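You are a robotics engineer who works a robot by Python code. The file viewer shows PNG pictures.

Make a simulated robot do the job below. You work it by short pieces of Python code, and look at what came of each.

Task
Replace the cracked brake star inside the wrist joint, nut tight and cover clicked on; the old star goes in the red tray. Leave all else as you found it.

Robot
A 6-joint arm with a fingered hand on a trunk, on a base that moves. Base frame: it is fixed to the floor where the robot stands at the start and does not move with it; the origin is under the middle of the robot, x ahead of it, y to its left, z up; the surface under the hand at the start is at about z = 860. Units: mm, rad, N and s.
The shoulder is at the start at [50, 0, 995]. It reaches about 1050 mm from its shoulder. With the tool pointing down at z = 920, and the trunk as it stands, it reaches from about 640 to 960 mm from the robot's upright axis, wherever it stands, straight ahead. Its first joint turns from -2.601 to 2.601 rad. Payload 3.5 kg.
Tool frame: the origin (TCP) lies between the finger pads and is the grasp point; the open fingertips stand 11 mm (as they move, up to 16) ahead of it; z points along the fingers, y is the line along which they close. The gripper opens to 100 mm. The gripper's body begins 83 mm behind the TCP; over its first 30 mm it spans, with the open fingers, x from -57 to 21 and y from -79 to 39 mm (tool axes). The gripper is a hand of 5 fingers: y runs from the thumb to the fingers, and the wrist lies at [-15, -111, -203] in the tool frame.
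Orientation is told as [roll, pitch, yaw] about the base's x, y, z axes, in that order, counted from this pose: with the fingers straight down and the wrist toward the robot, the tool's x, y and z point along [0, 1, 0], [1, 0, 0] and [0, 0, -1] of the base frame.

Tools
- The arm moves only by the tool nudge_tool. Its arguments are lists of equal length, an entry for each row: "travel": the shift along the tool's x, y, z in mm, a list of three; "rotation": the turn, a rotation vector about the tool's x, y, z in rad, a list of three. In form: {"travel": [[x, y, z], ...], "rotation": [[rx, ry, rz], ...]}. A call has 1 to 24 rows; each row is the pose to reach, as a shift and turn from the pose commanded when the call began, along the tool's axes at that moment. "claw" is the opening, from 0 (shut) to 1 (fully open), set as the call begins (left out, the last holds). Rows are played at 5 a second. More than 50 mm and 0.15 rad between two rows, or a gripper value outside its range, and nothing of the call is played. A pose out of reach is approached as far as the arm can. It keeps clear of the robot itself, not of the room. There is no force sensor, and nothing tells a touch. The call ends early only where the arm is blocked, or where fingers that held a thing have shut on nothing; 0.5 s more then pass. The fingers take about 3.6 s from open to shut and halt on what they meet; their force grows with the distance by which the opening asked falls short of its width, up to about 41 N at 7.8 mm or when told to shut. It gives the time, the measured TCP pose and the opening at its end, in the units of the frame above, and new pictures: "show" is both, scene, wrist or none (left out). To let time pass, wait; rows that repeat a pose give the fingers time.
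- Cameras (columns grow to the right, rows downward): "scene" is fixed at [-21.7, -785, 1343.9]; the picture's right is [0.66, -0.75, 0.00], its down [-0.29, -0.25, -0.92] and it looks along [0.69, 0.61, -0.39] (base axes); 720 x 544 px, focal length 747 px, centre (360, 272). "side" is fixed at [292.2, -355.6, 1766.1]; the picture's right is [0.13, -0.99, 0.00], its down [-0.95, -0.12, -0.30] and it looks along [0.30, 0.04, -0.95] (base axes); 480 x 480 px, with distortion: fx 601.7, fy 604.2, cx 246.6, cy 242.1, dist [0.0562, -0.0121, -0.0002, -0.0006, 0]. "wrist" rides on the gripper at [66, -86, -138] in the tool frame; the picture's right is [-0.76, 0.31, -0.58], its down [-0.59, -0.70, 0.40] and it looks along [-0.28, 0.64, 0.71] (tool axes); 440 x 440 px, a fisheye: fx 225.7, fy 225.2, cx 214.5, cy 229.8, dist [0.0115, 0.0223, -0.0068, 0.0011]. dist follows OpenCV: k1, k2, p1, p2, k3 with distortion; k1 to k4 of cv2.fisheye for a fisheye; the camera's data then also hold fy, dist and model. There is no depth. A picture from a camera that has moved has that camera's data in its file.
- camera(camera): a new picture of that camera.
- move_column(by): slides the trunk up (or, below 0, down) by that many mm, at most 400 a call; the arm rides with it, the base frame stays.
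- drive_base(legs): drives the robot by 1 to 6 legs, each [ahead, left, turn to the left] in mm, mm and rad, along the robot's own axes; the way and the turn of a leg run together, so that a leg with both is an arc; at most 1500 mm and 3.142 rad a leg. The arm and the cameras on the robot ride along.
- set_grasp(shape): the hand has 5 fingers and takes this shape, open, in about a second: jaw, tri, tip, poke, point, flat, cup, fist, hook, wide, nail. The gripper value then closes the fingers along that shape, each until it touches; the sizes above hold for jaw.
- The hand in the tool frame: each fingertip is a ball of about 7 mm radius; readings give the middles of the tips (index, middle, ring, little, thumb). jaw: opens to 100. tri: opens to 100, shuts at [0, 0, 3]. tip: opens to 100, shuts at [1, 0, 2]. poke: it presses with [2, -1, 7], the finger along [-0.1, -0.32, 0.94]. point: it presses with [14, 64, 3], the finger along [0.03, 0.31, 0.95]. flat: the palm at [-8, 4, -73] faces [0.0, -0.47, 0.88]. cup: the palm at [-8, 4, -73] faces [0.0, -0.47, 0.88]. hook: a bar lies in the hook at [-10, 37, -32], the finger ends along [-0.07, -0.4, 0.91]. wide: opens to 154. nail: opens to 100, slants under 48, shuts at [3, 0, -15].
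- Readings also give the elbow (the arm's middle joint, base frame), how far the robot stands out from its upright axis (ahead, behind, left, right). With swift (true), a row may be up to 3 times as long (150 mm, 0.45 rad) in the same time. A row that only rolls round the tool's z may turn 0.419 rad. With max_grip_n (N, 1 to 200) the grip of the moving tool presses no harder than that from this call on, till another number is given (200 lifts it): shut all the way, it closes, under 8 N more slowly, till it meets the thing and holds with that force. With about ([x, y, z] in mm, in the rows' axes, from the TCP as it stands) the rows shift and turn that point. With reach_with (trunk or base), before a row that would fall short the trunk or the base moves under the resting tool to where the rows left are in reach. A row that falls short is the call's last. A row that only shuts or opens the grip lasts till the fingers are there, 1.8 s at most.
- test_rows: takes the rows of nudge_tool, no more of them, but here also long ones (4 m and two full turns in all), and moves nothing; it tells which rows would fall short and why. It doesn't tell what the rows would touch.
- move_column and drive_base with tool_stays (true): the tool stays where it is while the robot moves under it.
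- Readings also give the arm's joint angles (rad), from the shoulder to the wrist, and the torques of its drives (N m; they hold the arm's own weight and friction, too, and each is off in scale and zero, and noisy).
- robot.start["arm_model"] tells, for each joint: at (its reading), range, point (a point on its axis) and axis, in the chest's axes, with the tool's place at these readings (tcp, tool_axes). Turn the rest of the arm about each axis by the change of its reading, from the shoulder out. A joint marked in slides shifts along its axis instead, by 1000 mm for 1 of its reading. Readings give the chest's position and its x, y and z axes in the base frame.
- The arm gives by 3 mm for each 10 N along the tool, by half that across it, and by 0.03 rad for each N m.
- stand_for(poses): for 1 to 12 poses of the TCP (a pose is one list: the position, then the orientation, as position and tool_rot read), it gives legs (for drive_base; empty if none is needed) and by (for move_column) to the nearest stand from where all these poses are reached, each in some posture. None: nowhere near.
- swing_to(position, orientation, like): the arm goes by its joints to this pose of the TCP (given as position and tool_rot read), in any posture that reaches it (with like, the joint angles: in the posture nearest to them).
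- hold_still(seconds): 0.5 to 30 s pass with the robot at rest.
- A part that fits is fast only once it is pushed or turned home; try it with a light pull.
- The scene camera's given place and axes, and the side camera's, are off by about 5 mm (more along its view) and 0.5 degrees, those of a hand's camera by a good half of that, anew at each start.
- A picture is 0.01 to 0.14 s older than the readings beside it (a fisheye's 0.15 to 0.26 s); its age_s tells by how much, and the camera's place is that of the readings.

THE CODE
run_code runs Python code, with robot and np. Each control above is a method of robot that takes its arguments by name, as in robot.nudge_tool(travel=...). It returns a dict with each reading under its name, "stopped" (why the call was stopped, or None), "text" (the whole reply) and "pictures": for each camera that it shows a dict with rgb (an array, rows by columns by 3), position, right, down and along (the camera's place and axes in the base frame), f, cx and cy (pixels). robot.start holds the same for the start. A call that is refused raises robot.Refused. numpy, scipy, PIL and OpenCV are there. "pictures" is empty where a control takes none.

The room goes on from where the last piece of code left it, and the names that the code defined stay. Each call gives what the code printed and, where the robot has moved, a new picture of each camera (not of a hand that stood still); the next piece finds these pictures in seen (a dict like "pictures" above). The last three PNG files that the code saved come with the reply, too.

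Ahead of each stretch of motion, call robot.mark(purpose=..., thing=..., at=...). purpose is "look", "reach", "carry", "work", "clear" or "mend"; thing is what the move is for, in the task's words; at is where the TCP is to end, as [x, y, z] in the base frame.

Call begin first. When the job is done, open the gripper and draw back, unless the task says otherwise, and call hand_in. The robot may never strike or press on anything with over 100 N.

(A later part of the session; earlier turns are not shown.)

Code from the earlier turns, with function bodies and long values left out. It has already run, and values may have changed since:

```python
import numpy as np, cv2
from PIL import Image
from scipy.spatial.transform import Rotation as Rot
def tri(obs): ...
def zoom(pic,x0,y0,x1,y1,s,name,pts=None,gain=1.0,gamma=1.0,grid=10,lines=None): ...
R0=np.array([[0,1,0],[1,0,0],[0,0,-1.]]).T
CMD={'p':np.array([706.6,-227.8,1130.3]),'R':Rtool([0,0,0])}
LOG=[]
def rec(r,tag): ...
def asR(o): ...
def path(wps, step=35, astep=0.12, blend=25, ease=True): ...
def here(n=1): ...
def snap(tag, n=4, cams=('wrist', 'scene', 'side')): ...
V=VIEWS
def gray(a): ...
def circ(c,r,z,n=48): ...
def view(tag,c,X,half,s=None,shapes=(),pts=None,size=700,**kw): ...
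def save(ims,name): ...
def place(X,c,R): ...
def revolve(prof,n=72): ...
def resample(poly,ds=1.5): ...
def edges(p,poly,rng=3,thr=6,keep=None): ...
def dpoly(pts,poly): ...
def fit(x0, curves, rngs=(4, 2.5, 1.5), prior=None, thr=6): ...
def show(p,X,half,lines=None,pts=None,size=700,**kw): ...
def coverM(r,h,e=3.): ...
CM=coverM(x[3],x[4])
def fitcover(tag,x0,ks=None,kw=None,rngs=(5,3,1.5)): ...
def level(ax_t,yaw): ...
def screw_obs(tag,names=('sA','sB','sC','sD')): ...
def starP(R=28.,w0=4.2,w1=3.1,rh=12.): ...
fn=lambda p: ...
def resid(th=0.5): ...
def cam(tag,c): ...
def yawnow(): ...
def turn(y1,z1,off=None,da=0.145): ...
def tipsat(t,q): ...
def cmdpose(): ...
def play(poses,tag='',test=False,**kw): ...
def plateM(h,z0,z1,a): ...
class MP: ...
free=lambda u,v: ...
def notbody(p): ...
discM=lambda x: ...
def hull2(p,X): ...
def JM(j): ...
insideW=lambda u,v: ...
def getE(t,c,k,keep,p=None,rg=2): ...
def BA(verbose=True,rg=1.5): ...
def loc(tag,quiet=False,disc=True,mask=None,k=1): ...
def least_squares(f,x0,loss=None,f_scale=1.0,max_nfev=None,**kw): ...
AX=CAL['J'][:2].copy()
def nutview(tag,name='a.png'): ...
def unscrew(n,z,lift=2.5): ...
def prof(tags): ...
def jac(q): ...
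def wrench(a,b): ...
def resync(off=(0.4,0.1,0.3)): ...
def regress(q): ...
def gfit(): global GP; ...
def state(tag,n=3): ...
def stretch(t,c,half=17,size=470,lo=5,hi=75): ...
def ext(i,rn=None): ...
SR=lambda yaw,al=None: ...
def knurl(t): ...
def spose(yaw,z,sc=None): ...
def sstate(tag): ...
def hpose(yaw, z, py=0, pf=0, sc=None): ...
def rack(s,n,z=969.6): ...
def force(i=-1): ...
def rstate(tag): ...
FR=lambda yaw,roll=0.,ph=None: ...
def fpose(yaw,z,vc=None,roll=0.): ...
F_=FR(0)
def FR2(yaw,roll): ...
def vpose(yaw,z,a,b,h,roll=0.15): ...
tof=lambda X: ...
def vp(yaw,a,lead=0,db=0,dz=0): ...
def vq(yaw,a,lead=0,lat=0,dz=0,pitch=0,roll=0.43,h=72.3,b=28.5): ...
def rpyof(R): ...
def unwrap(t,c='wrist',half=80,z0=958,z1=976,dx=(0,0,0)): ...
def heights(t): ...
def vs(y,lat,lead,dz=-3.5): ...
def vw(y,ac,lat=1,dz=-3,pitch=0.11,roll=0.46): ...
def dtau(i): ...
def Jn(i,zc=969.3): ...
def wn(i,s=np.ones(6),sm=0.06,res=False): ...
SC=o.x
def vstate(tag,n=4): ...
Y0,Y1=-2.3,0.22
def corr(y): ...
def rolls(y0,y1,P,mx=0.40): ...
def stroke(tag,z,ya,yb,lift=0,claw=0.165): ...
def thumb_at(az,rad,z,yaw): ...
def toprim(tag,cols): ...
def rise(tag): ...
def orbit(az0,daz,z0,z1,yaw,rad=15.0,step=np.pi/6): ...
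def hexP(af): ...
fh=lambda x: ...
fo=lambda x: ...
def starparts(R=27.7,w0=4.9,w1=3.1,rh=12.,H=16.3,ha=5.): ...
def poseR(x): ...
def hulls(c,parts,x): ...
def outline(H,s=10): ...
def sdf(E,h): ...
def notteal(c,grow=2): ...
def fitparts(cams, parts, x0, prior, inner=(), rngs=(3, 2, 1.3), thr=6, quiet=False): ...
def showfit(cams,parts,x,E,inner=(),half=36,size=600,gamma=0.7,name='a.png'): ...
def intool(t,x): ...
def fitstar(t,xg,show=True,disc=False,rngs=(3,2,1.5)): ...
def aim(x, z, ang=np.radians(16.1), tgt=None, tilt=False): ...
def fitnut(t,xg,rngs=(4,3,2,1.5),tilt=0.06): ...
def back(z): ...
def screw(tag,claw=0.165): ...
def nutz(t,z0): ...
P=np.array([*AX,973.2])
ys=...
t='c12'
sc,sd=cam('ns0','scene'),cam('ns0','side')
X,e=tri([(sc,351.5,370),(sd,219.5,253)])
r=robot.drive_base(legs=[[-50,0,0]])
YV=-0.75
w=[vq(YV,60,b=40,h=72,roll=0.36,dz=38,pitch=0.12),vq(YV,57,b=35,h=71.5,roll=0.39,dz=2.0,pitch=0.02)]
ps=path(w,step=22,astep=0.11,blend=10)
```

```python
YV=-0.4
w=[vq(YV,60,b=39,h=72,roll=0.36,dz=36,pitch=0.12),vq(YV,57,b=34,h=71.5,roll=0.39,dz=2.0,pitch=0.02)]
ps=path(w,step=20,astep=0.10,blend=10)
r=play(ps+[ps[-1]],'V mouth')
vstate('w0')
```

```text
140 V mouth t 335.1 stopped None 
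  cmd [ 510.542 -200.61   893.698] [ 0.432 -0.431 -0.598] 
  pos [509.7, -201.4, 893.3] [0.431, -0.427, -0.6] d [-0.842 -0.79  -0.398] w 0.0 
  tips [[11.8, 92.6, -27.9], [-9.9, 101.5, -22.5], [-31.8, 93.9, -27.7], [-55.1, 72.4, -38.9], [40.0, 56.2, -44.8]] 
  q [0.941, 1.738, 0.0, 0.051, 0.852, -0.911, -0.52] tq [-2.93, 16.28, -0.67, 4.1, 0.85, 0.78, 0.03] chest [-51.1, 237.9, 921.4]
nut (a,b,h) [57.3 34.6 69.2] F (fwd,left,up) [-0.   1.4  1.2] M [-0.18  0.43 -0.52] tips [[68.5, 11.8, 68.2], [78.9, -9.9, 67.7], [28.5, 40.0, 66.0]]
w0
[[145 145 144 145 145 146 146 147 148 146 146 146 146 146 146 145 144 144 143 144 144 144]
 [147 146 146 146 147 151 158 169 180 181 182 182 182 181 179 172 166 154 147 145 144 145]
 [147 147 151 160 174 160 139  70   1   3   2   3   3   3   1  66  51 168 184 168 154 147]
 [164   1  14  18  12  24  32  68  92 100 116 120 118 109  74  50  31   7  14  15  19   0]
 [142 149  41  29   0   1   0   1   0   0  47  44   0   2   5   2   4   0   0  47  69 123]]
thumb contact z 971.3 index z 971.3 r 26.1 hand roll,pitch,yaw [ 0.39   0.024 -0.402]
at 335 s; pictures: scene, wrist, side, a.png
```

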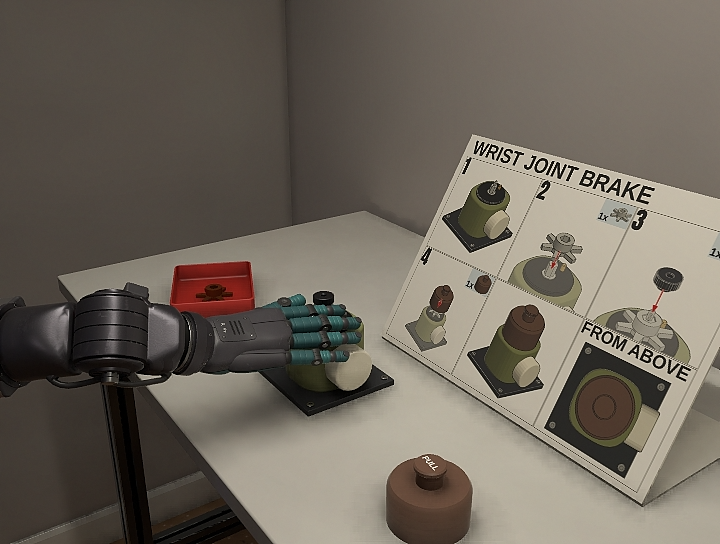

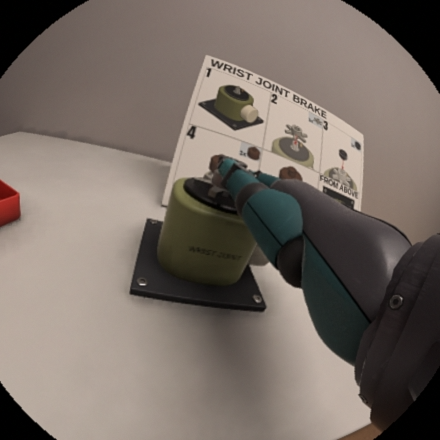

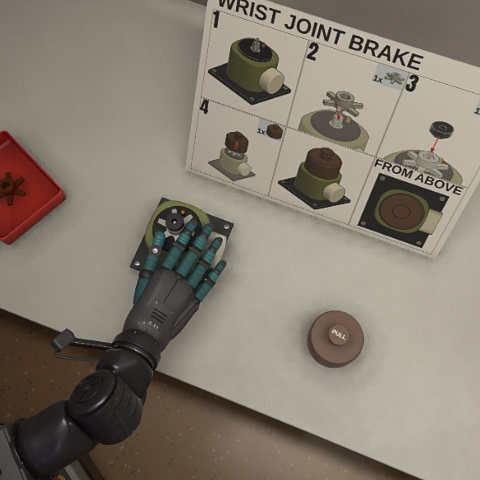

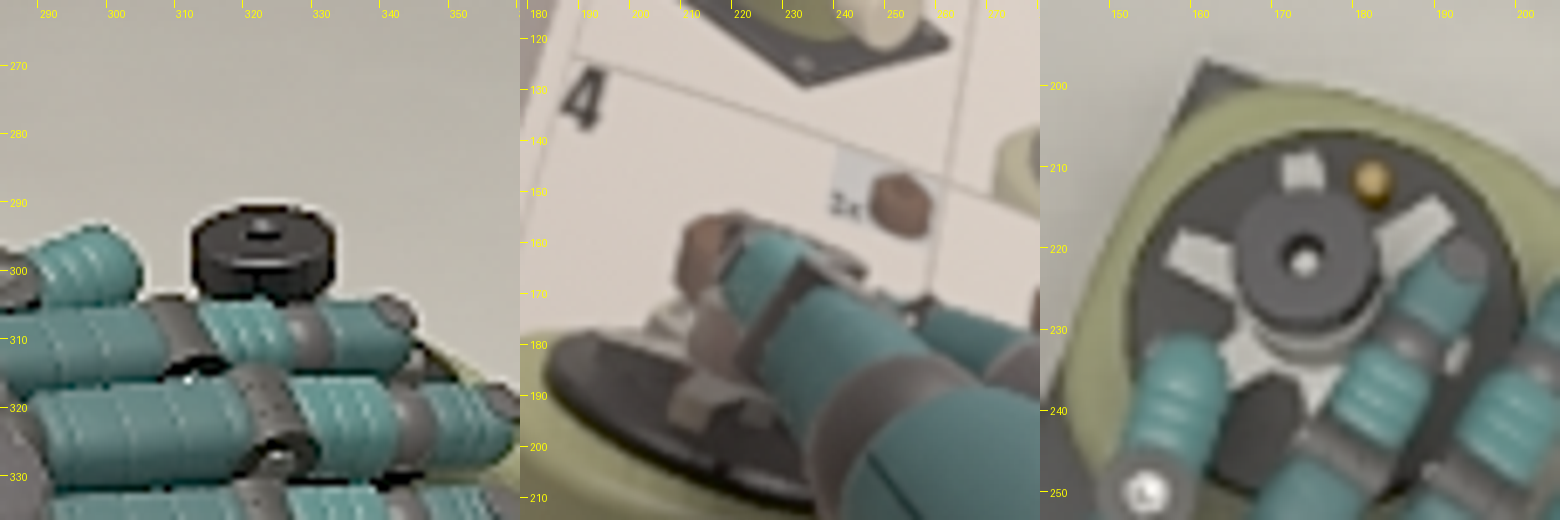

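```python
K=[(-0.41,46,0,29.5,70.8,0.38,0.02),(-0.43,36,3,29.2,72.4,0.40,0.02),(-0.46,27,5,29.4,73.8,0.43,0.04),(-0.50,19,8,29,74.2,0.44,0.06),(-0.55,13,11,28.8,74.6,0.45,0.08),(-0.61,10,14,28.5,75,0.45,0.09)]
ps=[vq(y,a,lead=l,b=b,h=h,roll=ro,pitch=pi_) for y,a,l,b,h,ro,pi_ in K]
ps+=[vw(y,ac,pitch=pi_) for y,ac,pi_ in [(-0.69,-8,0.10),(-0.78,-11,0.105),(-0.88,-13.5,0.11),(-0.98,-15.5,0.11),(-1.06,-17,0.11)]]
robot.mark(purpose='work',thing='nut',at=vw(-2.0,-23)[0].tolist())
r=play(ps,'V seat')
if r['stopped']: resync()
vstate('w1')
```

```text
141 V seat t 337.7 stopped None 
  cmd [ 578.11  -222.451  889.003] [ 0.485 -0.329 -1.283] 
  pos [575.5, -213.4, 894.9] [0.53, -0.385, -1.298] d [-2.61   9.051  5.897] w 93.0 
  tips [[11.2, 90.9, -26.6], [-9.9, 101.5, -22.5], [-31.8, 93.9, -27.7], [-55.1, 72.4, -38.9], [49.0, 45.4, -35.2]] 
  q [0.665, 1.73, 0.0, 0.059, -0.283, -0.614, 0.848] tq [4.47, 13.38, -0.72, 33.76, -1.44, 1.38, -0.04] chest [-52.2, 239.9, 920.4]
nut (a,b,h) [-3.  25.1 70.2] F (fwd,left,up) [31.   2.9 -1.6] M [-0.75 -0.18 -0.72] tips [[67.6, 11.2, 66.3], [78.9, -9.9, 67.7], [23.5, 49.0, 52.4]]
w1
[[147 145 147 150 152 155 159 161 162 166 168 168 174 140  22  36  47  54  65  62  68  64]
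 [169 169 168 152 131 136 113  86 128  60  65  65  70  46  53  59  59  51  58  61  62  64]
 [ 46  48  92  52  70  62  55  30   9  13  15  14  16  20  20  33  30  53  53  65  73  44]
 [ 65  56  58  50  34  74  91  87  86  85  85  85  83  84  85  67  86  84  81  80  79  83]
 [ 62  58  49  47  50  54  55  58  60  63  67  70  74  76  64  89  86  90  92  93  98  63]]
thumb contact z 963.3 index z 974.4 r 18.5 hand roll,pitch,yaw [ 0.488  0.046 -1.057]
at 338 s; pictures: scene, wrist, side, a.png
```

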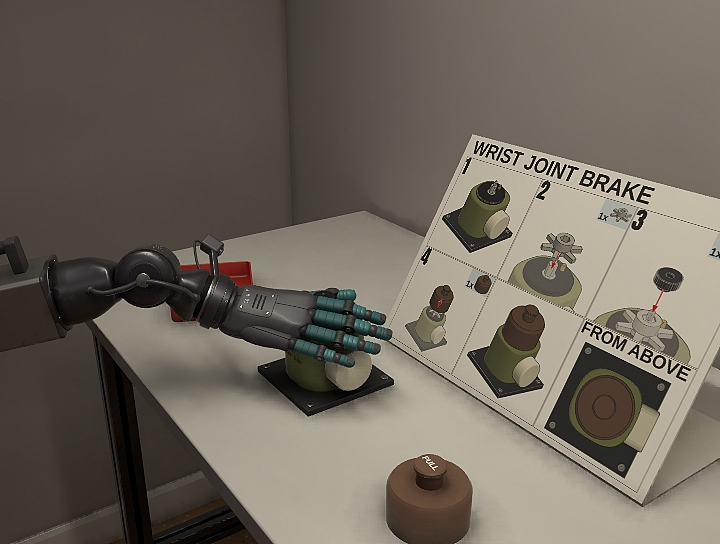

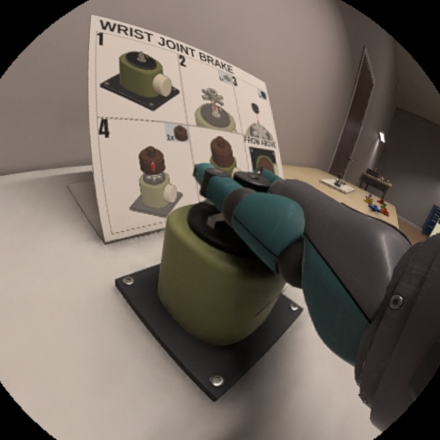

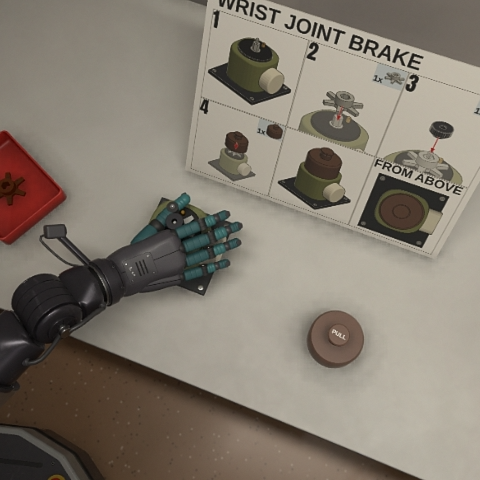

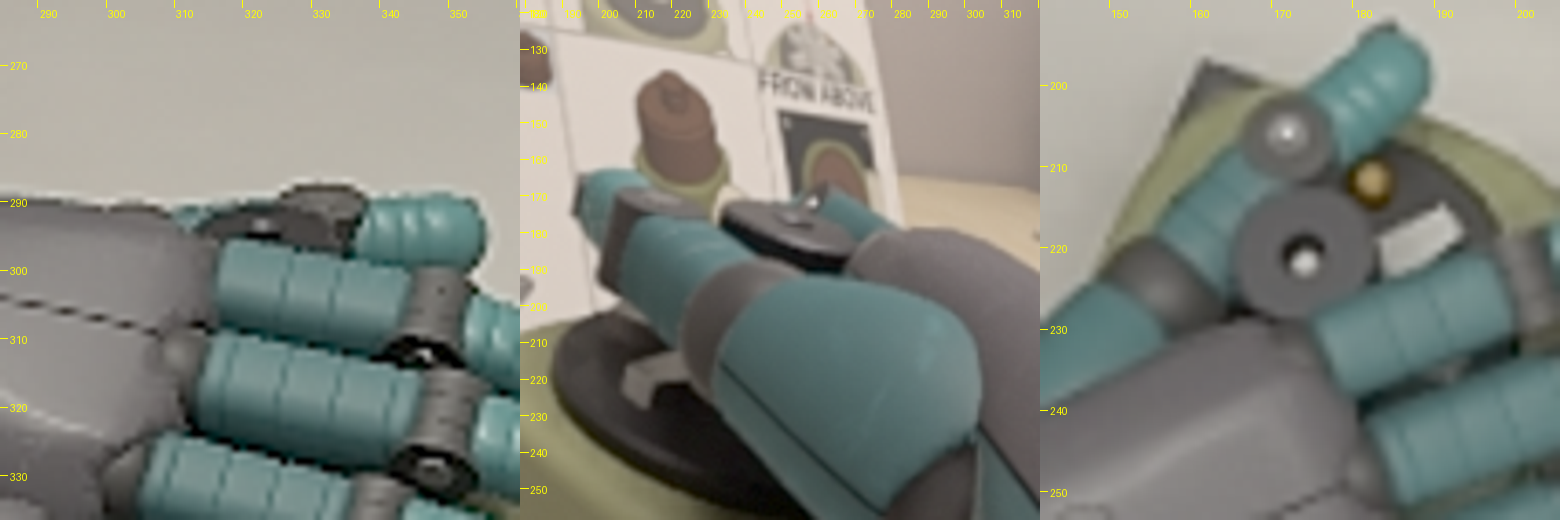

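```python
ys=np.linspace(-1.06,-2.0,11)[1:]
ps=[vw(y,max(-17-1.3*(k+1),-24.5),pitch=0.115,dz=-3.6) for k,y in enumerate(ys)]
r=play(ps,'V tighten')
if r['stopped']: resync()
vstate('w2',8)
for t in ('v7','w0','w2'):
    print(t); print(gray(V[t]['side']['rgb'])[217:226,169:179].round().astype(int))
```

```text
142 V tighten t 340.2 stopped None 
  cmd [ 567.854 -237.364  888.447] [ 0.484 -0.324 -2.222] 
  pos [572.9, -228.4, 893.4] [0.517, -0.37, -2.221] d [5.046 8.964 4.953] w 93.0 
  tips [[12.1, 88.8, -23.5], [-9.9, 101.5, -22.5], [-31.8, 93.9, -27.7], [-55.1, 72.4, -38.9], [52.7, 41.0, -32.4]] 
  q [0.436, 1.709, 0.0, 0.168, -1.091, -1.421, 1.878] tq [17.0, 10.67, -0.51, 1.7, -0.86, -2.43, 0.05] chest [-51.4, 240.6, 921.5]
nut (a,b,h) [-9.9 25.6 71.2] F (fwd,left,up) [26.3 -1.3 -9.7] M [-0.53 -0.24 -0.54] tips [[67.3, 12.1, 62.6], [78.9, -9.9, 67.7], [20.9, 52.7, 47.9]]
w2
[[ 78  88  86  91  63  23  50  49  49  48  48  50  51  41  27  66 157 157 145 142 143 143]
 [ 55  80  67  48  22  49  44  53  58  62  62  60  59  58  52  40  22 135 163 149 145 144]
 [ 57  64  46  21  40  40  38  39  18  18  19  19  22  23  23  31  19  45 127 162 170 160]
 [ 78  79  80  80  81  74  60  51  83  99 112 140 114 107  74  54  27  27  28  24  25  11]
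 [ 75  75  76  80 105  72  76  77  76  78  84  25  11  20  23  26  29  31  51  19  17  22]]
thumb contact z 960.7 index z 973.7 r 18.5 hand roll,pitch,yaw [ 0.48   0.063 -1.985]
v7
[[ 53  52  53  53  54  53  54  52  52  52]
 [ 52  52  54  53  45  37  44  54  54  53]
 [ 53  53  53  34  23  13  11  29  55  53]
 [ 54  55  40   9  12  33  23  10  52  55]
 [ 53  55  34   7  61 138 115  36  47  55]
 [ 53  55  40  26 128 166 148  61  51  54]
 [ 54  54  53  38  72 113  87  51  53  54]
 [ 54  54  54  53  50  54  51  52  54  54]
 [ 54  55  54  55  54  54  55  55  54  55]]
w0
[[ 52  53  52  53  54  54  54  54  53  53]
 [ 53  53  53  50  46  38  45  54  55  53]
 [ 53  53  53  34  13   8  11  30  54  53]
 [ 54  56  40  17  10  31  23  11  52  55]
 [ 54  55  34  14  62 138 116  37  46  54]
 [ 54  54  40  28 127 165 144  61  52  54]
 [ 53  54  52  38  71 114  85  49  52  54]
 [ 54  53  54  53  51  55  51  53  54  54]
 [ 54  54  55  54  54  54  54  55  55  54]]
w2
[[ 52  52  53  53  53  53  53  53  53  52]
 [ 52  52  55  53  46  38  43  52  54  53]
 [ 53  52  52  33  12   8  11  28  54  54]
 [ 52  54  40   8   6  31  23   8  52  55]
 [ 53  54  35   7  61 138 117  36  47  54]
 [ 52  54  41  26 128 165 144  59  51  54]
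 [ 52  53  52  38  74 112  81  49  53  54]
 [ 53  53  54  52  50  54  51  52  54  54]
 [ 54  54  53  53  53  53  53  54  54  54]]
at 340 s; pictures: scene, wrist, side, a.png
```

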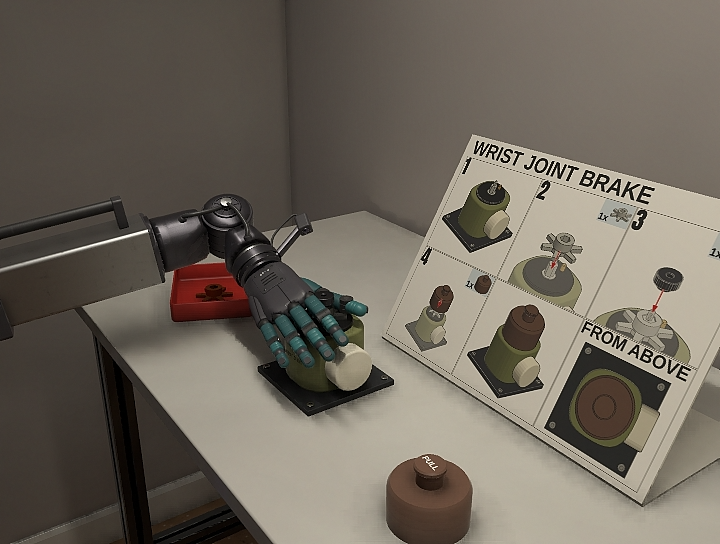

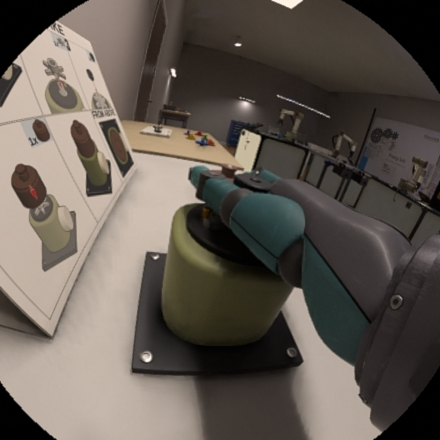

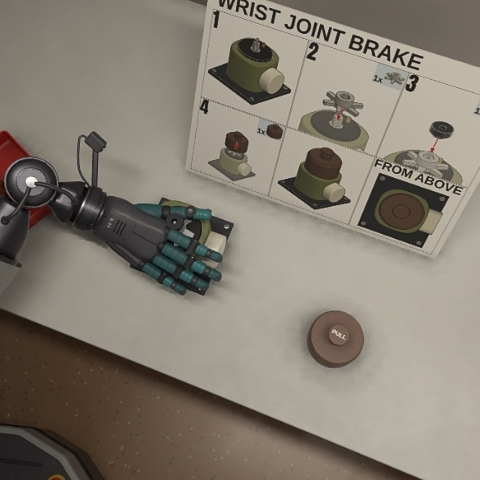

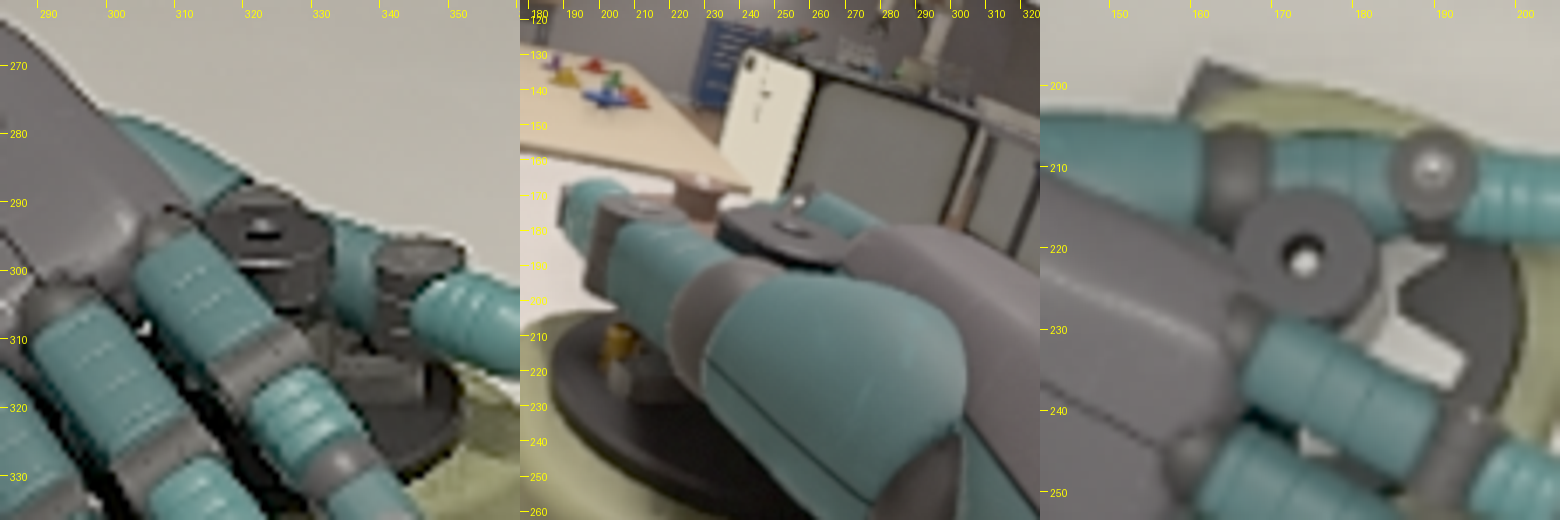

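```python
ps=[vw(y,ac,pitch=0.12,dz=-3.2,lat=2) for y,ac in ((-2.06,-27),(-2.14,-28),(-2.22,-28.3),(-2.30,-28.3),(-2.38,-28))]
r=play(ps,'V tighten 2')
if r['stopped']: resync()
vstate('w3',4)
y=Rot.from_matrix(CMD['R']@F_.T).as_euler('xyz')[2]
w=[vq(y,-10,b=27,h=72.5,roll=0.46,pitch=0.07),vq(y,8,b=28,h=72.5,roll=0.45,pitch=0.04),vq(y,28,b=30,h=72.5,roll=0.44,pitch=0.02),vq(y,48,b=33,h=72.5,roll=0.43,pitch=0.03,dz=5),vq(y+0.02,54,b=35,h=72.5,roll=0.40,pitch=0.1,dz=26)]
c0=dict(CMD); CMD['p'],CMD['R']=w[-1]
rest=path([(np.array([575,-205,975.]),[0.2,-0.15,-2.25]),(np.array([520,-320,1005.]),[0,0,-1.7])],step=32,astep=0.13); CMD.update(c0)
robot.mark(purpose='clear',thing='nut',at=rest[-1][0].tolist())
r=play(w+rest,'V out')
t='w4'; snap(t,n=10); nutview(t,'b.png'); print(nutz(t,960.8)); rise(t)
print(gray(V[t]['scene']['rgb'])[288:308,310:337].round().astype(int))
```

```text
143 V tighten 2 t 341.7 stopped None 
  cmd [ 559.54  -239.593  888.893] [ 0.483 -0.319 -2.602] 
  pos [570.2, -230.1, 896.7] [0.517, -0.374, -2.593] d [10.66   9.493  7.807] w 0.2 
  tips [[12.5, 93.5, -27.9], [-9.9, 101.5, -22.5], [-31.8, 93.9, -27.7], [-55.1, 72.4, -38.9], [53.5, 39.9, -34.3]] 
  q [0.422, 1.698, 0.0, 0.237, -1.141, -1.765, 2.056] tq [21.82, 10.87, -0.53, -12.18, -0.61, -3.14, -0.12] chest [-48.9, 239.6, 919.7]
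nut (a,b,h) [-8.8 24.3 69.1] F (fwd,left,up) [ 33.   -2.5 -11.9] M [-0.69 -0.53 -0.38] tips [[69.3, 12.5, 68.7], [78.9, -9.9, 67.7], [19.0, 53.5, 49.1]]
w3
[[ 36  69  61  51  58  35  56  56  58  45  26  11  45  54  49  49  49  48  49  51  50  42]
 [ 31   6  51  54  51  39  59  50  46  28   1  38  57  50  57  66  69  66  62  58  52  48]
 [ 52  42   0  41  46  44  46  30  24  25  28  24  21  20  19  35  33  75  92  71  54  53]
 [ 74  67  63  66   3  16  35  67  85 100 111 142 112 107  73  56  31  14  17  20  12   0]
 [ 75  71  65  65  65   0   9  13  13  16  17  18  22  23  22  24  23  22  21  10  11  17]]
thumb contact z 964.0 index z 976.2 r 18.4 hand roll,pitch,yaw [ 0.479  0.059 -2.358]
144 V out t 344.9 stopped None 
  cmd [ 520. -320. 1005.] [ 0.   0.  -1.7] 
  pos [518.6, -319.6, 1004.4] [0.003, 0.001, -1.695] d [-1.4  0.4 -0.6] w 0.2 
  tips [[12.0, 92.3, -27.4], [-9.9, 101.5, -22.5], [-31.8, 93.9, -27.7], [-55.1, 72.4, -38.9], [40.3, 56.2, -45.0]] 
  q [0.716, 1.969, 0.0, 0.262, -0.522, -1.573, 0.876] tq [-2.5, 19.91, -0.54, 10.55, -0.58, 0.72, 0.05] chest [-51.1, 237.6, 922.4]
(np.float64(960.71), 29)
w4 rise -0.00 mm n 15 sd 0.08
[[144 145 145 145 145 144 145 145 145 145 145 144 144 145 143 144 144 143 143 144 144 144 143 145 144 144 144]
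 [145 145 145 145 144 144 145 146 146 147 145 147 146 146 147 146 146 145 145 143 144 144 144 144 144 144 145]
 [148 146 146 146 146 146 147 151 157 168 179 184 185 185 184 184 181 173 166 154 147 145 144 144 144 144 144]
 [146 146 147 148 149 159 175 161 138  89   0   0   0   0   0   0   0  66  50 171 184 168 151 145 144 144 145]
 [146 146 146 152 172 133  71   0   1   3  13  17  17  14  16  18  14   8   1   1   0  52 184 155 147 145 146]
 [146 147 152 178 101   0   4  15  17  19  19  21  21  47  18  21  22  21  19  18  14   0  60 157 154 145 146]
 [146 148 172  63   0  12  20  21  22  19  29  20  11  40   0   0  11  22  20  20  20  16   0  43 173 149 146]
 [146 150 158   0  13  21  21  21  21  21  38   0   0   0   0   0  15  22  20  20  20  19  11   4 157 151 147]
 [146 152 164   0  15  22  20  20  21  19  21  18  21  15  14  28  24  22  20  20  20  17  22   5 162 153 148]
 [146 152 165   0   6  18  22  22  22  21  21  23  23  22  22  22  20  21  21  18  16  27  34   3 164 155 148]
 [145 152 163   0  24  11  13  11  19  25  24  23  23  25  22  22  23  18  18  20  30  25  26   7 165 154 149]
 [146 151 162   3  22  17  18  18  16   5   5   8   9   2   8   7  14  20  27  31  30  24  30   0 168 155 149]
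 [146 152 165   4  14  19  15  21  21  22  29  24  26  27  27  40  27  32  27  29  28  26  30   0 170 156 149]
 [146 151 159   0   8  17  17  20  19  20  20  21  21  23  23  25  25  26  28  28  29  26  24   0 163 154 150]
 [146 147 173  43   3  13  15  19  20  20  21  21  22  23  24  24  26  26  28  28  29  25   8  55 180 151 150]
 [146 145 152 196  70   8  20  19  20  20  21  21  22  23  23  24  25  26  27  28  28  24  12 181 172 152 151]
 [148 150 158 198   5  23  16  19  20  20  21  21  21  21  23  24  25  27  29  30  50  26  17   2 201 170 159]
 [165 176 136  98  12  29  27  20  26  19  26  30  22  49  23  34  30  31  23  24  13  17  22   5  63  84 128]
 [ 79  42  53  39  19  28  23  22   0   0   1   4  16  15  19   4   4   1   0  12  23  18  28  12  69  55  99]
 [ 15  74  75  55  24  24  26  26  23  15   9   7  10   9   9  15  16   6  14  13  20  11  14  65  77  64  44]]
at 345 s; pictures: scene, wrist, side, a.png, b.png
```

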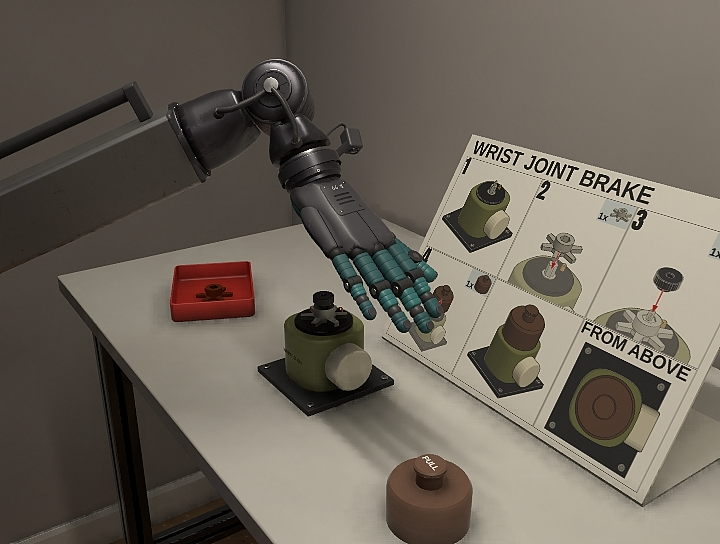

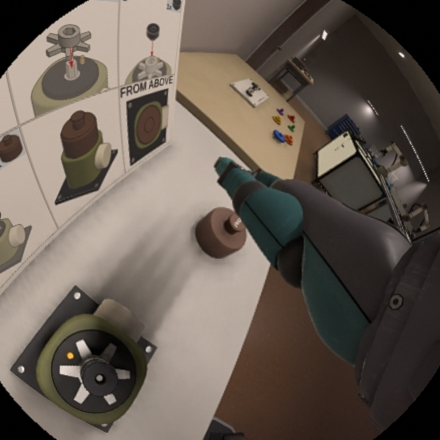

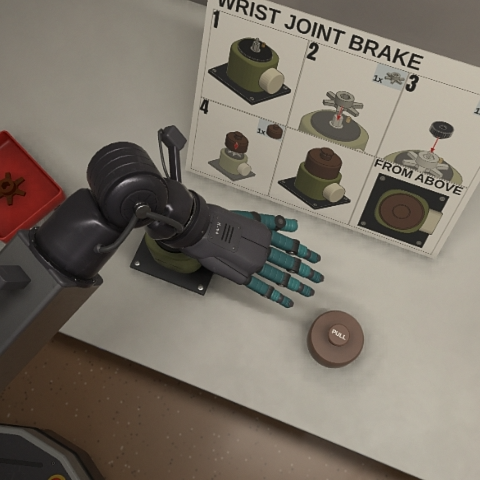

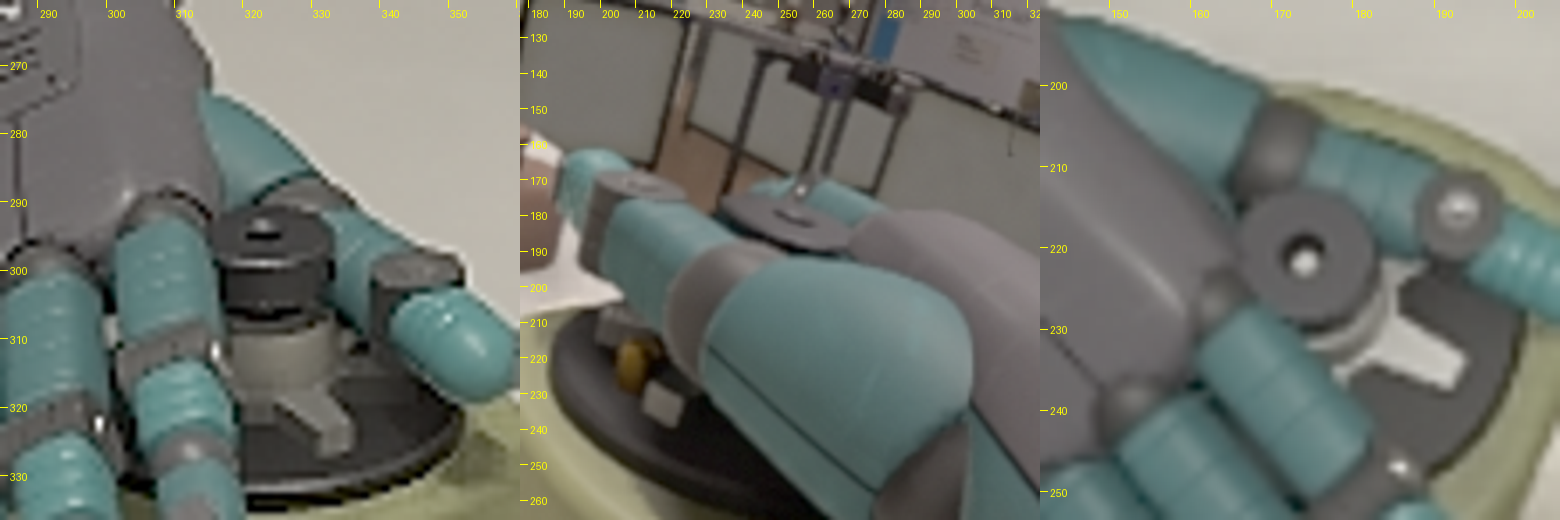

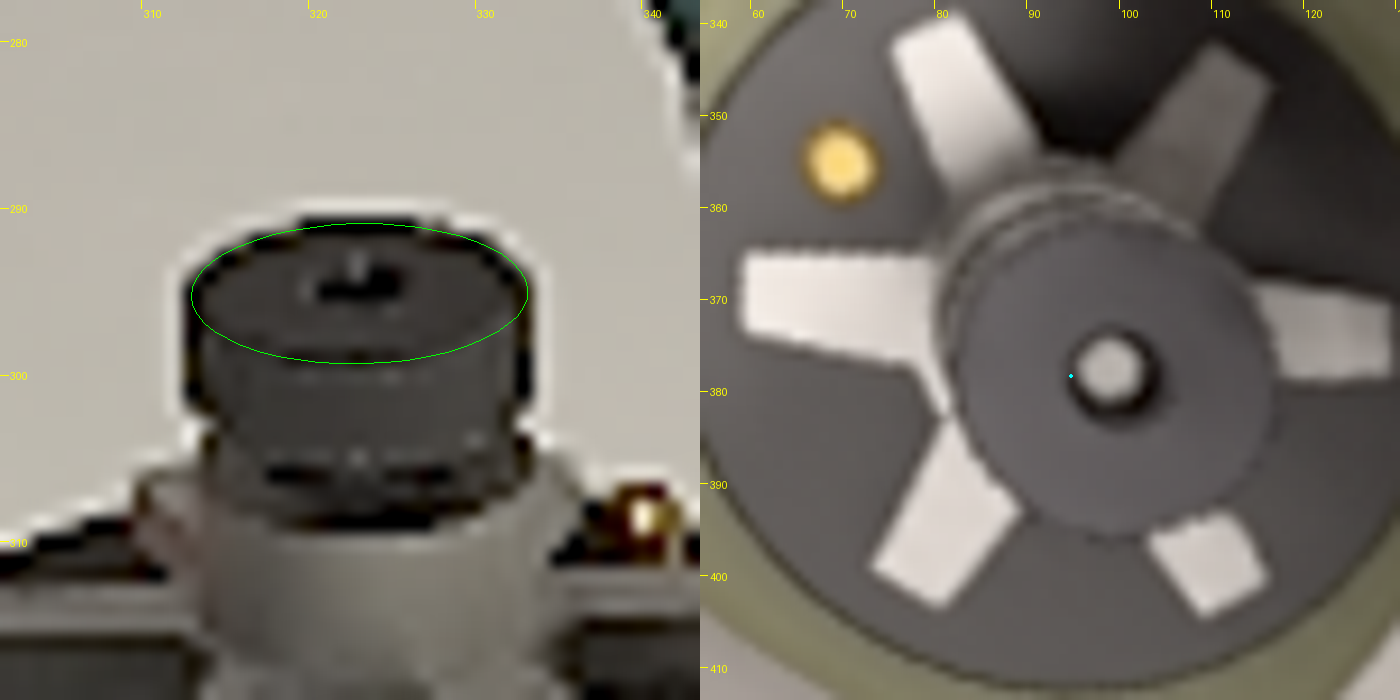

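```python
px=[(291,u) for u in (317,318,319,320,321,326,327,328,329)]+[(292,u) for u in (315,316,317,330,331,332)]+[(293,u) for u in (314,315,331,332,333)]+[(294,313),(294,333),(302,313),(302,333),(303,332)]
print('         ',' '.join('%4d'%u for v,u in px))
for t in ['over_nut','s0','s1','s2','s3','s5','s6','s7','s8','s9','r0','r1','r2','r3','r4','r5','a0','a1','f0','c11','c12','w0','w4']:
    g=gray(V[t]['scene']['rgb']); print(t.ljust(9),' '.join('%4d'%g[v,u] for v,u in px))
print()
for t in ['s0','s5','s8','r4','f0','v1','v2b','v4','v5b','v6','v7','v8','v9','v10','v11','w0','w2','w3']:
    g=gray(V[t]['scene']['rgb']); print(t.ljust(5),g[298,318:330].round().astype(int),g[299,318:330].round().astype(int),g[294,320:327].round().astype(int))
```

```text
317  318  319  320  321  326  327  328  329  315  316  317  330  331  332  314  315  331  332  333  313  333  313  333  332
over_nut   183  128   96   47    0    0   62   47  147  128   66    0    0  101  157   81    0    0    0  158   62   18    1   64   11
s0         145  103   83   41    1    0   60   46  159   91   51    2    0  100  151   58    6    5    0  159   38   22   22   59   14
s1         164  113   89   44    0    0   64   49  167  106   45    0    0  105  157   52    1    3    0  164   87   23   22   60   51
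s2         187  133  100   49    0    0   65   51  151  133   68    0    0  115   91   56    0    6   30   69   52   81   55   17   27
s3         187  134  100   48    0    0   65   51  152  134   68    0    0  120   60   54    0    4   32   70   53   81   56    9   10
s5         169  118   93   45    0    0   65   48  169  127   59    0    0  102  161   75   23    0   61  102   79   65    8   57   36
s6         168  117   95   44    0    0   64   49  169  125   51    0    0  102  151   72    0    0   61  164   77   44   12   61   49
s7         169  118   93   44    0    0   65   49  169  125   51    0    0  103  150   72    0    0   62  164   78   44   12   61   49
s8         168  117  110   46    0    0   65   49  171  115   95    0    0  104  151   46    0    0   62  155   81   18   23   77   60
s9         173  120   94   45    0    0   64   48  169  123   56    0    0  102  152   58    0    0   64  132   78   18   45   65   57
r0         187  133  100   48    0    0   66   50  170  133   68    0    0  103  152   85    0    0   62  125   56   16   81   64   19
r1         187  132   99   49    0    0   66   49  170  136   67    0    0  104  152   93    0    0   62  125   71   17  142   66   19
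r2         185  132  116   47    0    0   66   50  170  133   87    0    0  102  160   87    0    0   62  126   54   14  120   67   19
r3         186  132  100   47    0    0   74   77  176  133   68    0    0  103  159   55    0    0   62  125   78   40   88   68   27
r4         185  132  101   48    0    0   66   50  171  131   69    0    0  106  159   55    0    3    0  132   42   20   76   64   23
r5         186  132  100   48    0    0   65   49  169  135   66    0    0  106  160   91    0    4    0  131   69   20   90   66   20
a0         158  100   88   44    0    0   64   48  167   63   54    0    0  102  158   81   65    0   73  104   88   64   35   38   15
a1         189  121  100   48    0    0   65   50  170   69   82    0    0  102  167   91   57    0   80   48   70   68   33   21   17
f0         159  112   88   44    1    0   63   49  166   89   51    4    0  102  150   47   10    4   62  120   37   46   40   62   22
c11        133  117   61    0    0    0   65   49  173  143    0    0    0   55  191   63    0    0    8  135   43   27   47  100   69
c12        161  140   69    0    0    0   65   49  171  134   70    0    0   53  157   84    0    0   64  124   42   45   45   64   45
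w0         160  139   69    1    3    0   66   51  168  132   71    1    0   55  155   83    3    8   65  123   44   46   45   66   51
w4         160  138   88    0    0    0   66   49  170  133   70    0    0   52  184  101    0    0   60  156   62   43   43   55   12

s0    [32 19 15 13 12 11 11 12 18 17 41 40] [ 39  68  90  97 118 114 123 106  68  55  42  29] [30 38 59 87 59 32 19]
s5    [32 16 13 10  9  8  9 11 13 16 39 36] [ 27  75  91  97 119 115 124 107  74  56  22  18] [18 27 54 89 57 36 20]
s8    [30 15 14 10  8  8  7 10 12 15 44 43] [ 44  70  90  97 116 137 122 101  85  56  19  21] [19 28 60 97 60 37 23]
r4    [32 16 14 12 10  9  9 10 13 14 38 34] [ 35  68  92  98 120 115 114 108  75  58  40  38] [18 26 50 88 58 34 23]
f0    [36 22 18 16 15 14 14 16 20 21 44 42] [ 28  70  90  95 118 114 123 106  72  56  28  32] [30 39 57 88 55 34 22]
v1    [55 66 52 16 16 16 16 18 21 25 44 43] [ 70  78  85  86 116 118 121 107  78  52  36  23] [31 36 57 87 56 32 23]
v2b   [29 22 22 20 16 16 17 19 23 24 44 42] [ 56  58  86  99 118 139 121 106  77  52  37  23] [22 28 55 88 55 32 24]
v4    [28 23 21 18 15 14 16 18 21 21 46 42] [ 33  64  90 101 120 140 122 108  85  54  25  27] [16 25 53 88 56 34 22]
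v5b   [81 43 14 16 15 15 15 18 22 25 45 44] [ 80  77  87  85 112 116 113 108  71  52  35  18] [34 37 54 86 58 32 23]
v6    [39 25 22 19 18 17 17 18 22 24 43 42] [ 24  71  90  98 119 114 121 104  73  55  41  36] [31 38 57 87 55 34 24]
v7    [38 24 21 19 17 17 17 19 22 23 44 42] [ 24  71  90  99 119 114 121 104  72  56  41  36] [32 38 57 87 55 34 24]
v8    [37 23 20 17 15 14 14 17 22 22 41 39] [ 28  72  92  98 118 137 120 105  78  54  34  22] [21 27 55 87 58 35 23]
v9    [35 24 21 18 17 17 18 18 21 24 43 43] [ 28  76  90  99 120 118 115 108  69  54  42  23] [23 23 50 86 57 33 20]
v10   [30 38 21 20 18 16 16 17 21 37 43 48] [ 17  58  82 107 114 119 125 107  75  50  32  21] [22 16 51 77 43 33 23]
v11   [34 38 19 19 16 14 14 17 21 38 43 46] [ 35  74  84  97 108 136 111 106  70  51  34  13] [35 30 57 75 43 33 23]
w0    [35 40 22 20 19 18 18 20 23 39 46 51] [ 32  68  92 100 116 120 118 109  74  50  31   7] [35 29 56 87 54 32 24]
w2    [22 36 20 19 16 15 16 20 23 25 45 44] [ 60  51  83  99 112 140 114 107  74  54  27  27] [33 35 56 86 56 32 23]
w3    [34 38 19 19 15 15 15 18 20 39 42 42] [ 35  67  85 100 111 142 112 107  73  56  31  14] [34 35 56 87 56 32 23]
at 345 s; pictures: none, as the robot has not moved
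```

```python
for i,e in enumerate(LOG[:14]):
    r=e['r']; print(i,e['tag'],e['cp'].round(1),Rot.from_matrix(e['cR']@R0.T).as_euler('xyz').round(3),r['position'],r['grip_width'],r['stopped'], force(i)[:3].round(1))
snap('k0',6)
ims=[Image.fromarray(np.clip(V['k0'][c]['rgb'],0,255).astype(np.uint8)) for c in ('scene','side','wrist')]
save(ims,'a.png')
```

```text
0 tri [ 706.6 -227.8 1130.3] [0. 0. 0.] [706.2, -227.8, 1130.8] 99.9 None [-0.3 -0.   0.4]
1 over cover [ 560. -218. 1112.] [ 0.   0.  -0.7] [560.4, -217.4, 1113.0] 55.7 None [-0.2 -0.1 -0.3]
2 column [ 560. -218. 1037.] [ 0.   0.  -0.7] [560.6, -217.1, 1038.4] 55.7 None [ 0.  0. -0.]
3 at knob [ 565.  -219.5  993.3] [ 0.   0.  -0.7] [566.1, -219.1, 993.0] 55.7 None [ 0.  -0.6  0.3]
4 close [ 565.  -219.5  993.3] [ 0.   0.  -0.7] [565.8, -218.3, 991.4] 14.4 None [-1.5  1.   2.3]
5 pull cover [ 565.  -219.5 1051.3] [ 0.   0.  -0.7] [566.3, -218.8, 1049.6] 9.2 None [-0.8 -0.5  2.2]
6 cover to table [ 453.4 -463.4  924. ] [-0.167 -0.031 -0.697] [454.0, -462.2, 925.1] 9.7 None [0.3 0.3 0.6]
7 cover down [ 453.4 -463.4  914.2] [-0.167 -0.031 -0.697] [453.1, -463.8, 913.8] 9.7 None [ 0.1  0.1 -0.5]
8 release cover [ 453.4 -463.4  914.2] [-0.167 -0.031 -0.697] [452.7, -462.7, 914.8] 50.0 None [-0.9  0.7 -2.7]
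9 over nut [ 566.2 -219.1 1008. ] [ 0.   0.  -1.8] [566.2, -217.1, 1006.7] 49.8 None [-0.1  0.1  0.6]
10 at nut [ 566.7 -218.   972.6] [ 0.   0.  -1.8] [566.2, -219.1, 972.1] 36.4 None [ 0.3  0.1 -0.1]
11 close nut [ 566.7 -218.   972.6] [ 0.   0.  -1.8] [566.5, -218.3, 970.5] 17.2 None [ 0.3  3.  -0. ]
12 unscrew 1 [ 566.1 -218.7  973.8] [0. 0. 1.] [566.4, -218.4, 974.3] 18.4 None [ 2.2 -1.   0.7]
13 open [ 565.9 -218.5  973.6] [0.    0.    0.563] [566.8, -219.5, 973.4] 34.6 None [ 0.  -0.1 -0.3]
at 345 s; pictures: a.png
```

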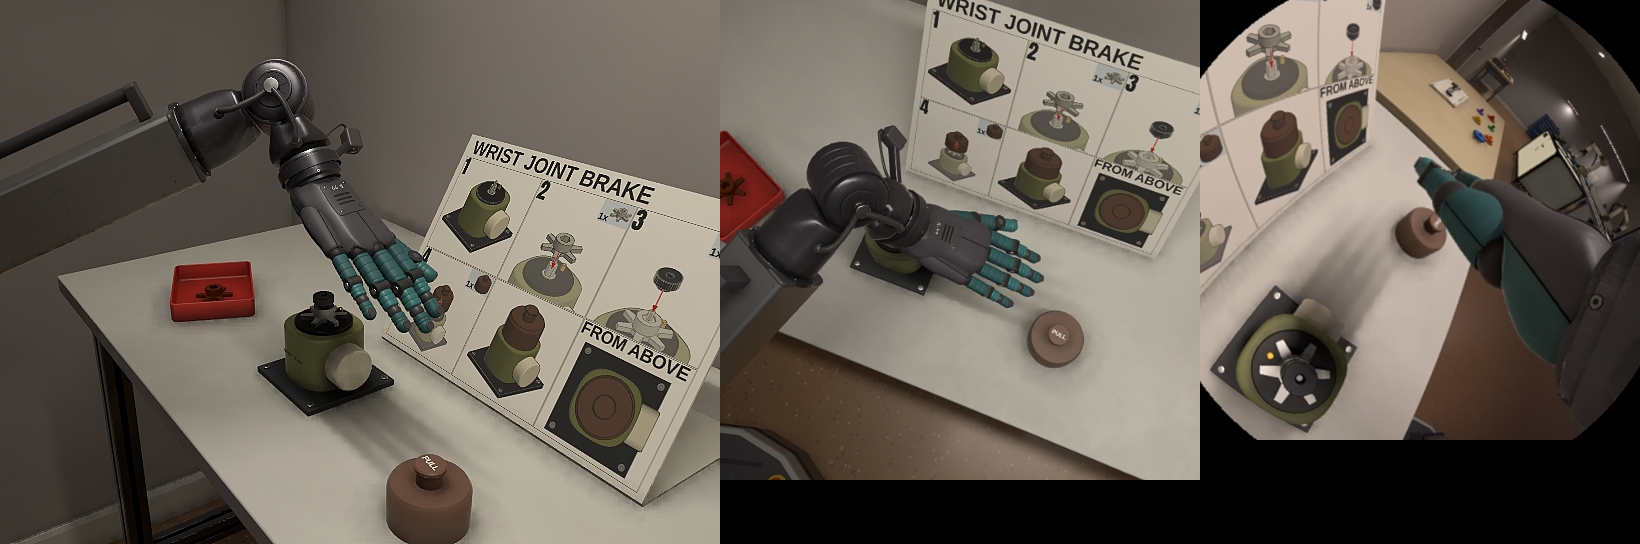

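```python
print(np.unique(np.c_[np.hypot(CM[:,0],CM[:,1]),CM[:,2]].round(2),axis=0))
t='k0'
cams=[(cam(t,c),notteal(cam(t,c)),False) for c in ('scene','side')]
KN=revolve([(15.5,57),(15.5,60)])
x,E,I=fitparts(cams,[CM,KN],[450,-469,860.3,0,0,0],[10,10,0.3,0.002,0.002,0.01],rngs=(5,3,2,1.3))
xk0=x.copy()
ims=[view(t,c,x[:3]+[0,0,30],60,shapes=[place(circ((0,0),15.5,60),x[:3],np.eye(3)),place(circ((0,0),39,0),x[:3],np.eye(3)),place(circ((0,0),13,42),x[:3],np.eye(3))],gamma=0.7) for c in ('scene','side')]
save(ims,'a.png')
X=np.r_[AX,968]
ims=[view('start',c,X,60,gamma=0.7,size=520) for c in ('scene','side')]+[view('over2','wrist',X,60,gamma=0.7,size=520)]
save(ims,'b.png')
ims=[view('cover_grip',c,X+[0,0,15],60,gamma=0.7,size=520) for c in ('scene','wrist')]+[view('cover_up','wrist',X+[0,0,73],60,gamma=0.7,size=520)]
save(ims,'c.png')
```

```text
[[35.91 41.6 ]
 [38.01 40.7 ]
 [38.91  0.  ]
 [38.91 38.6 ]]
fit [ 447.36 -466.26  859.81] [ 0.1  0.  -0.1] n [154, 120] [[], []] med 0.22 sd [0.09 0.07 0.11 0.12 0.1  0.56]
at 345 s; pictures: a.png, b.png, c.png
```

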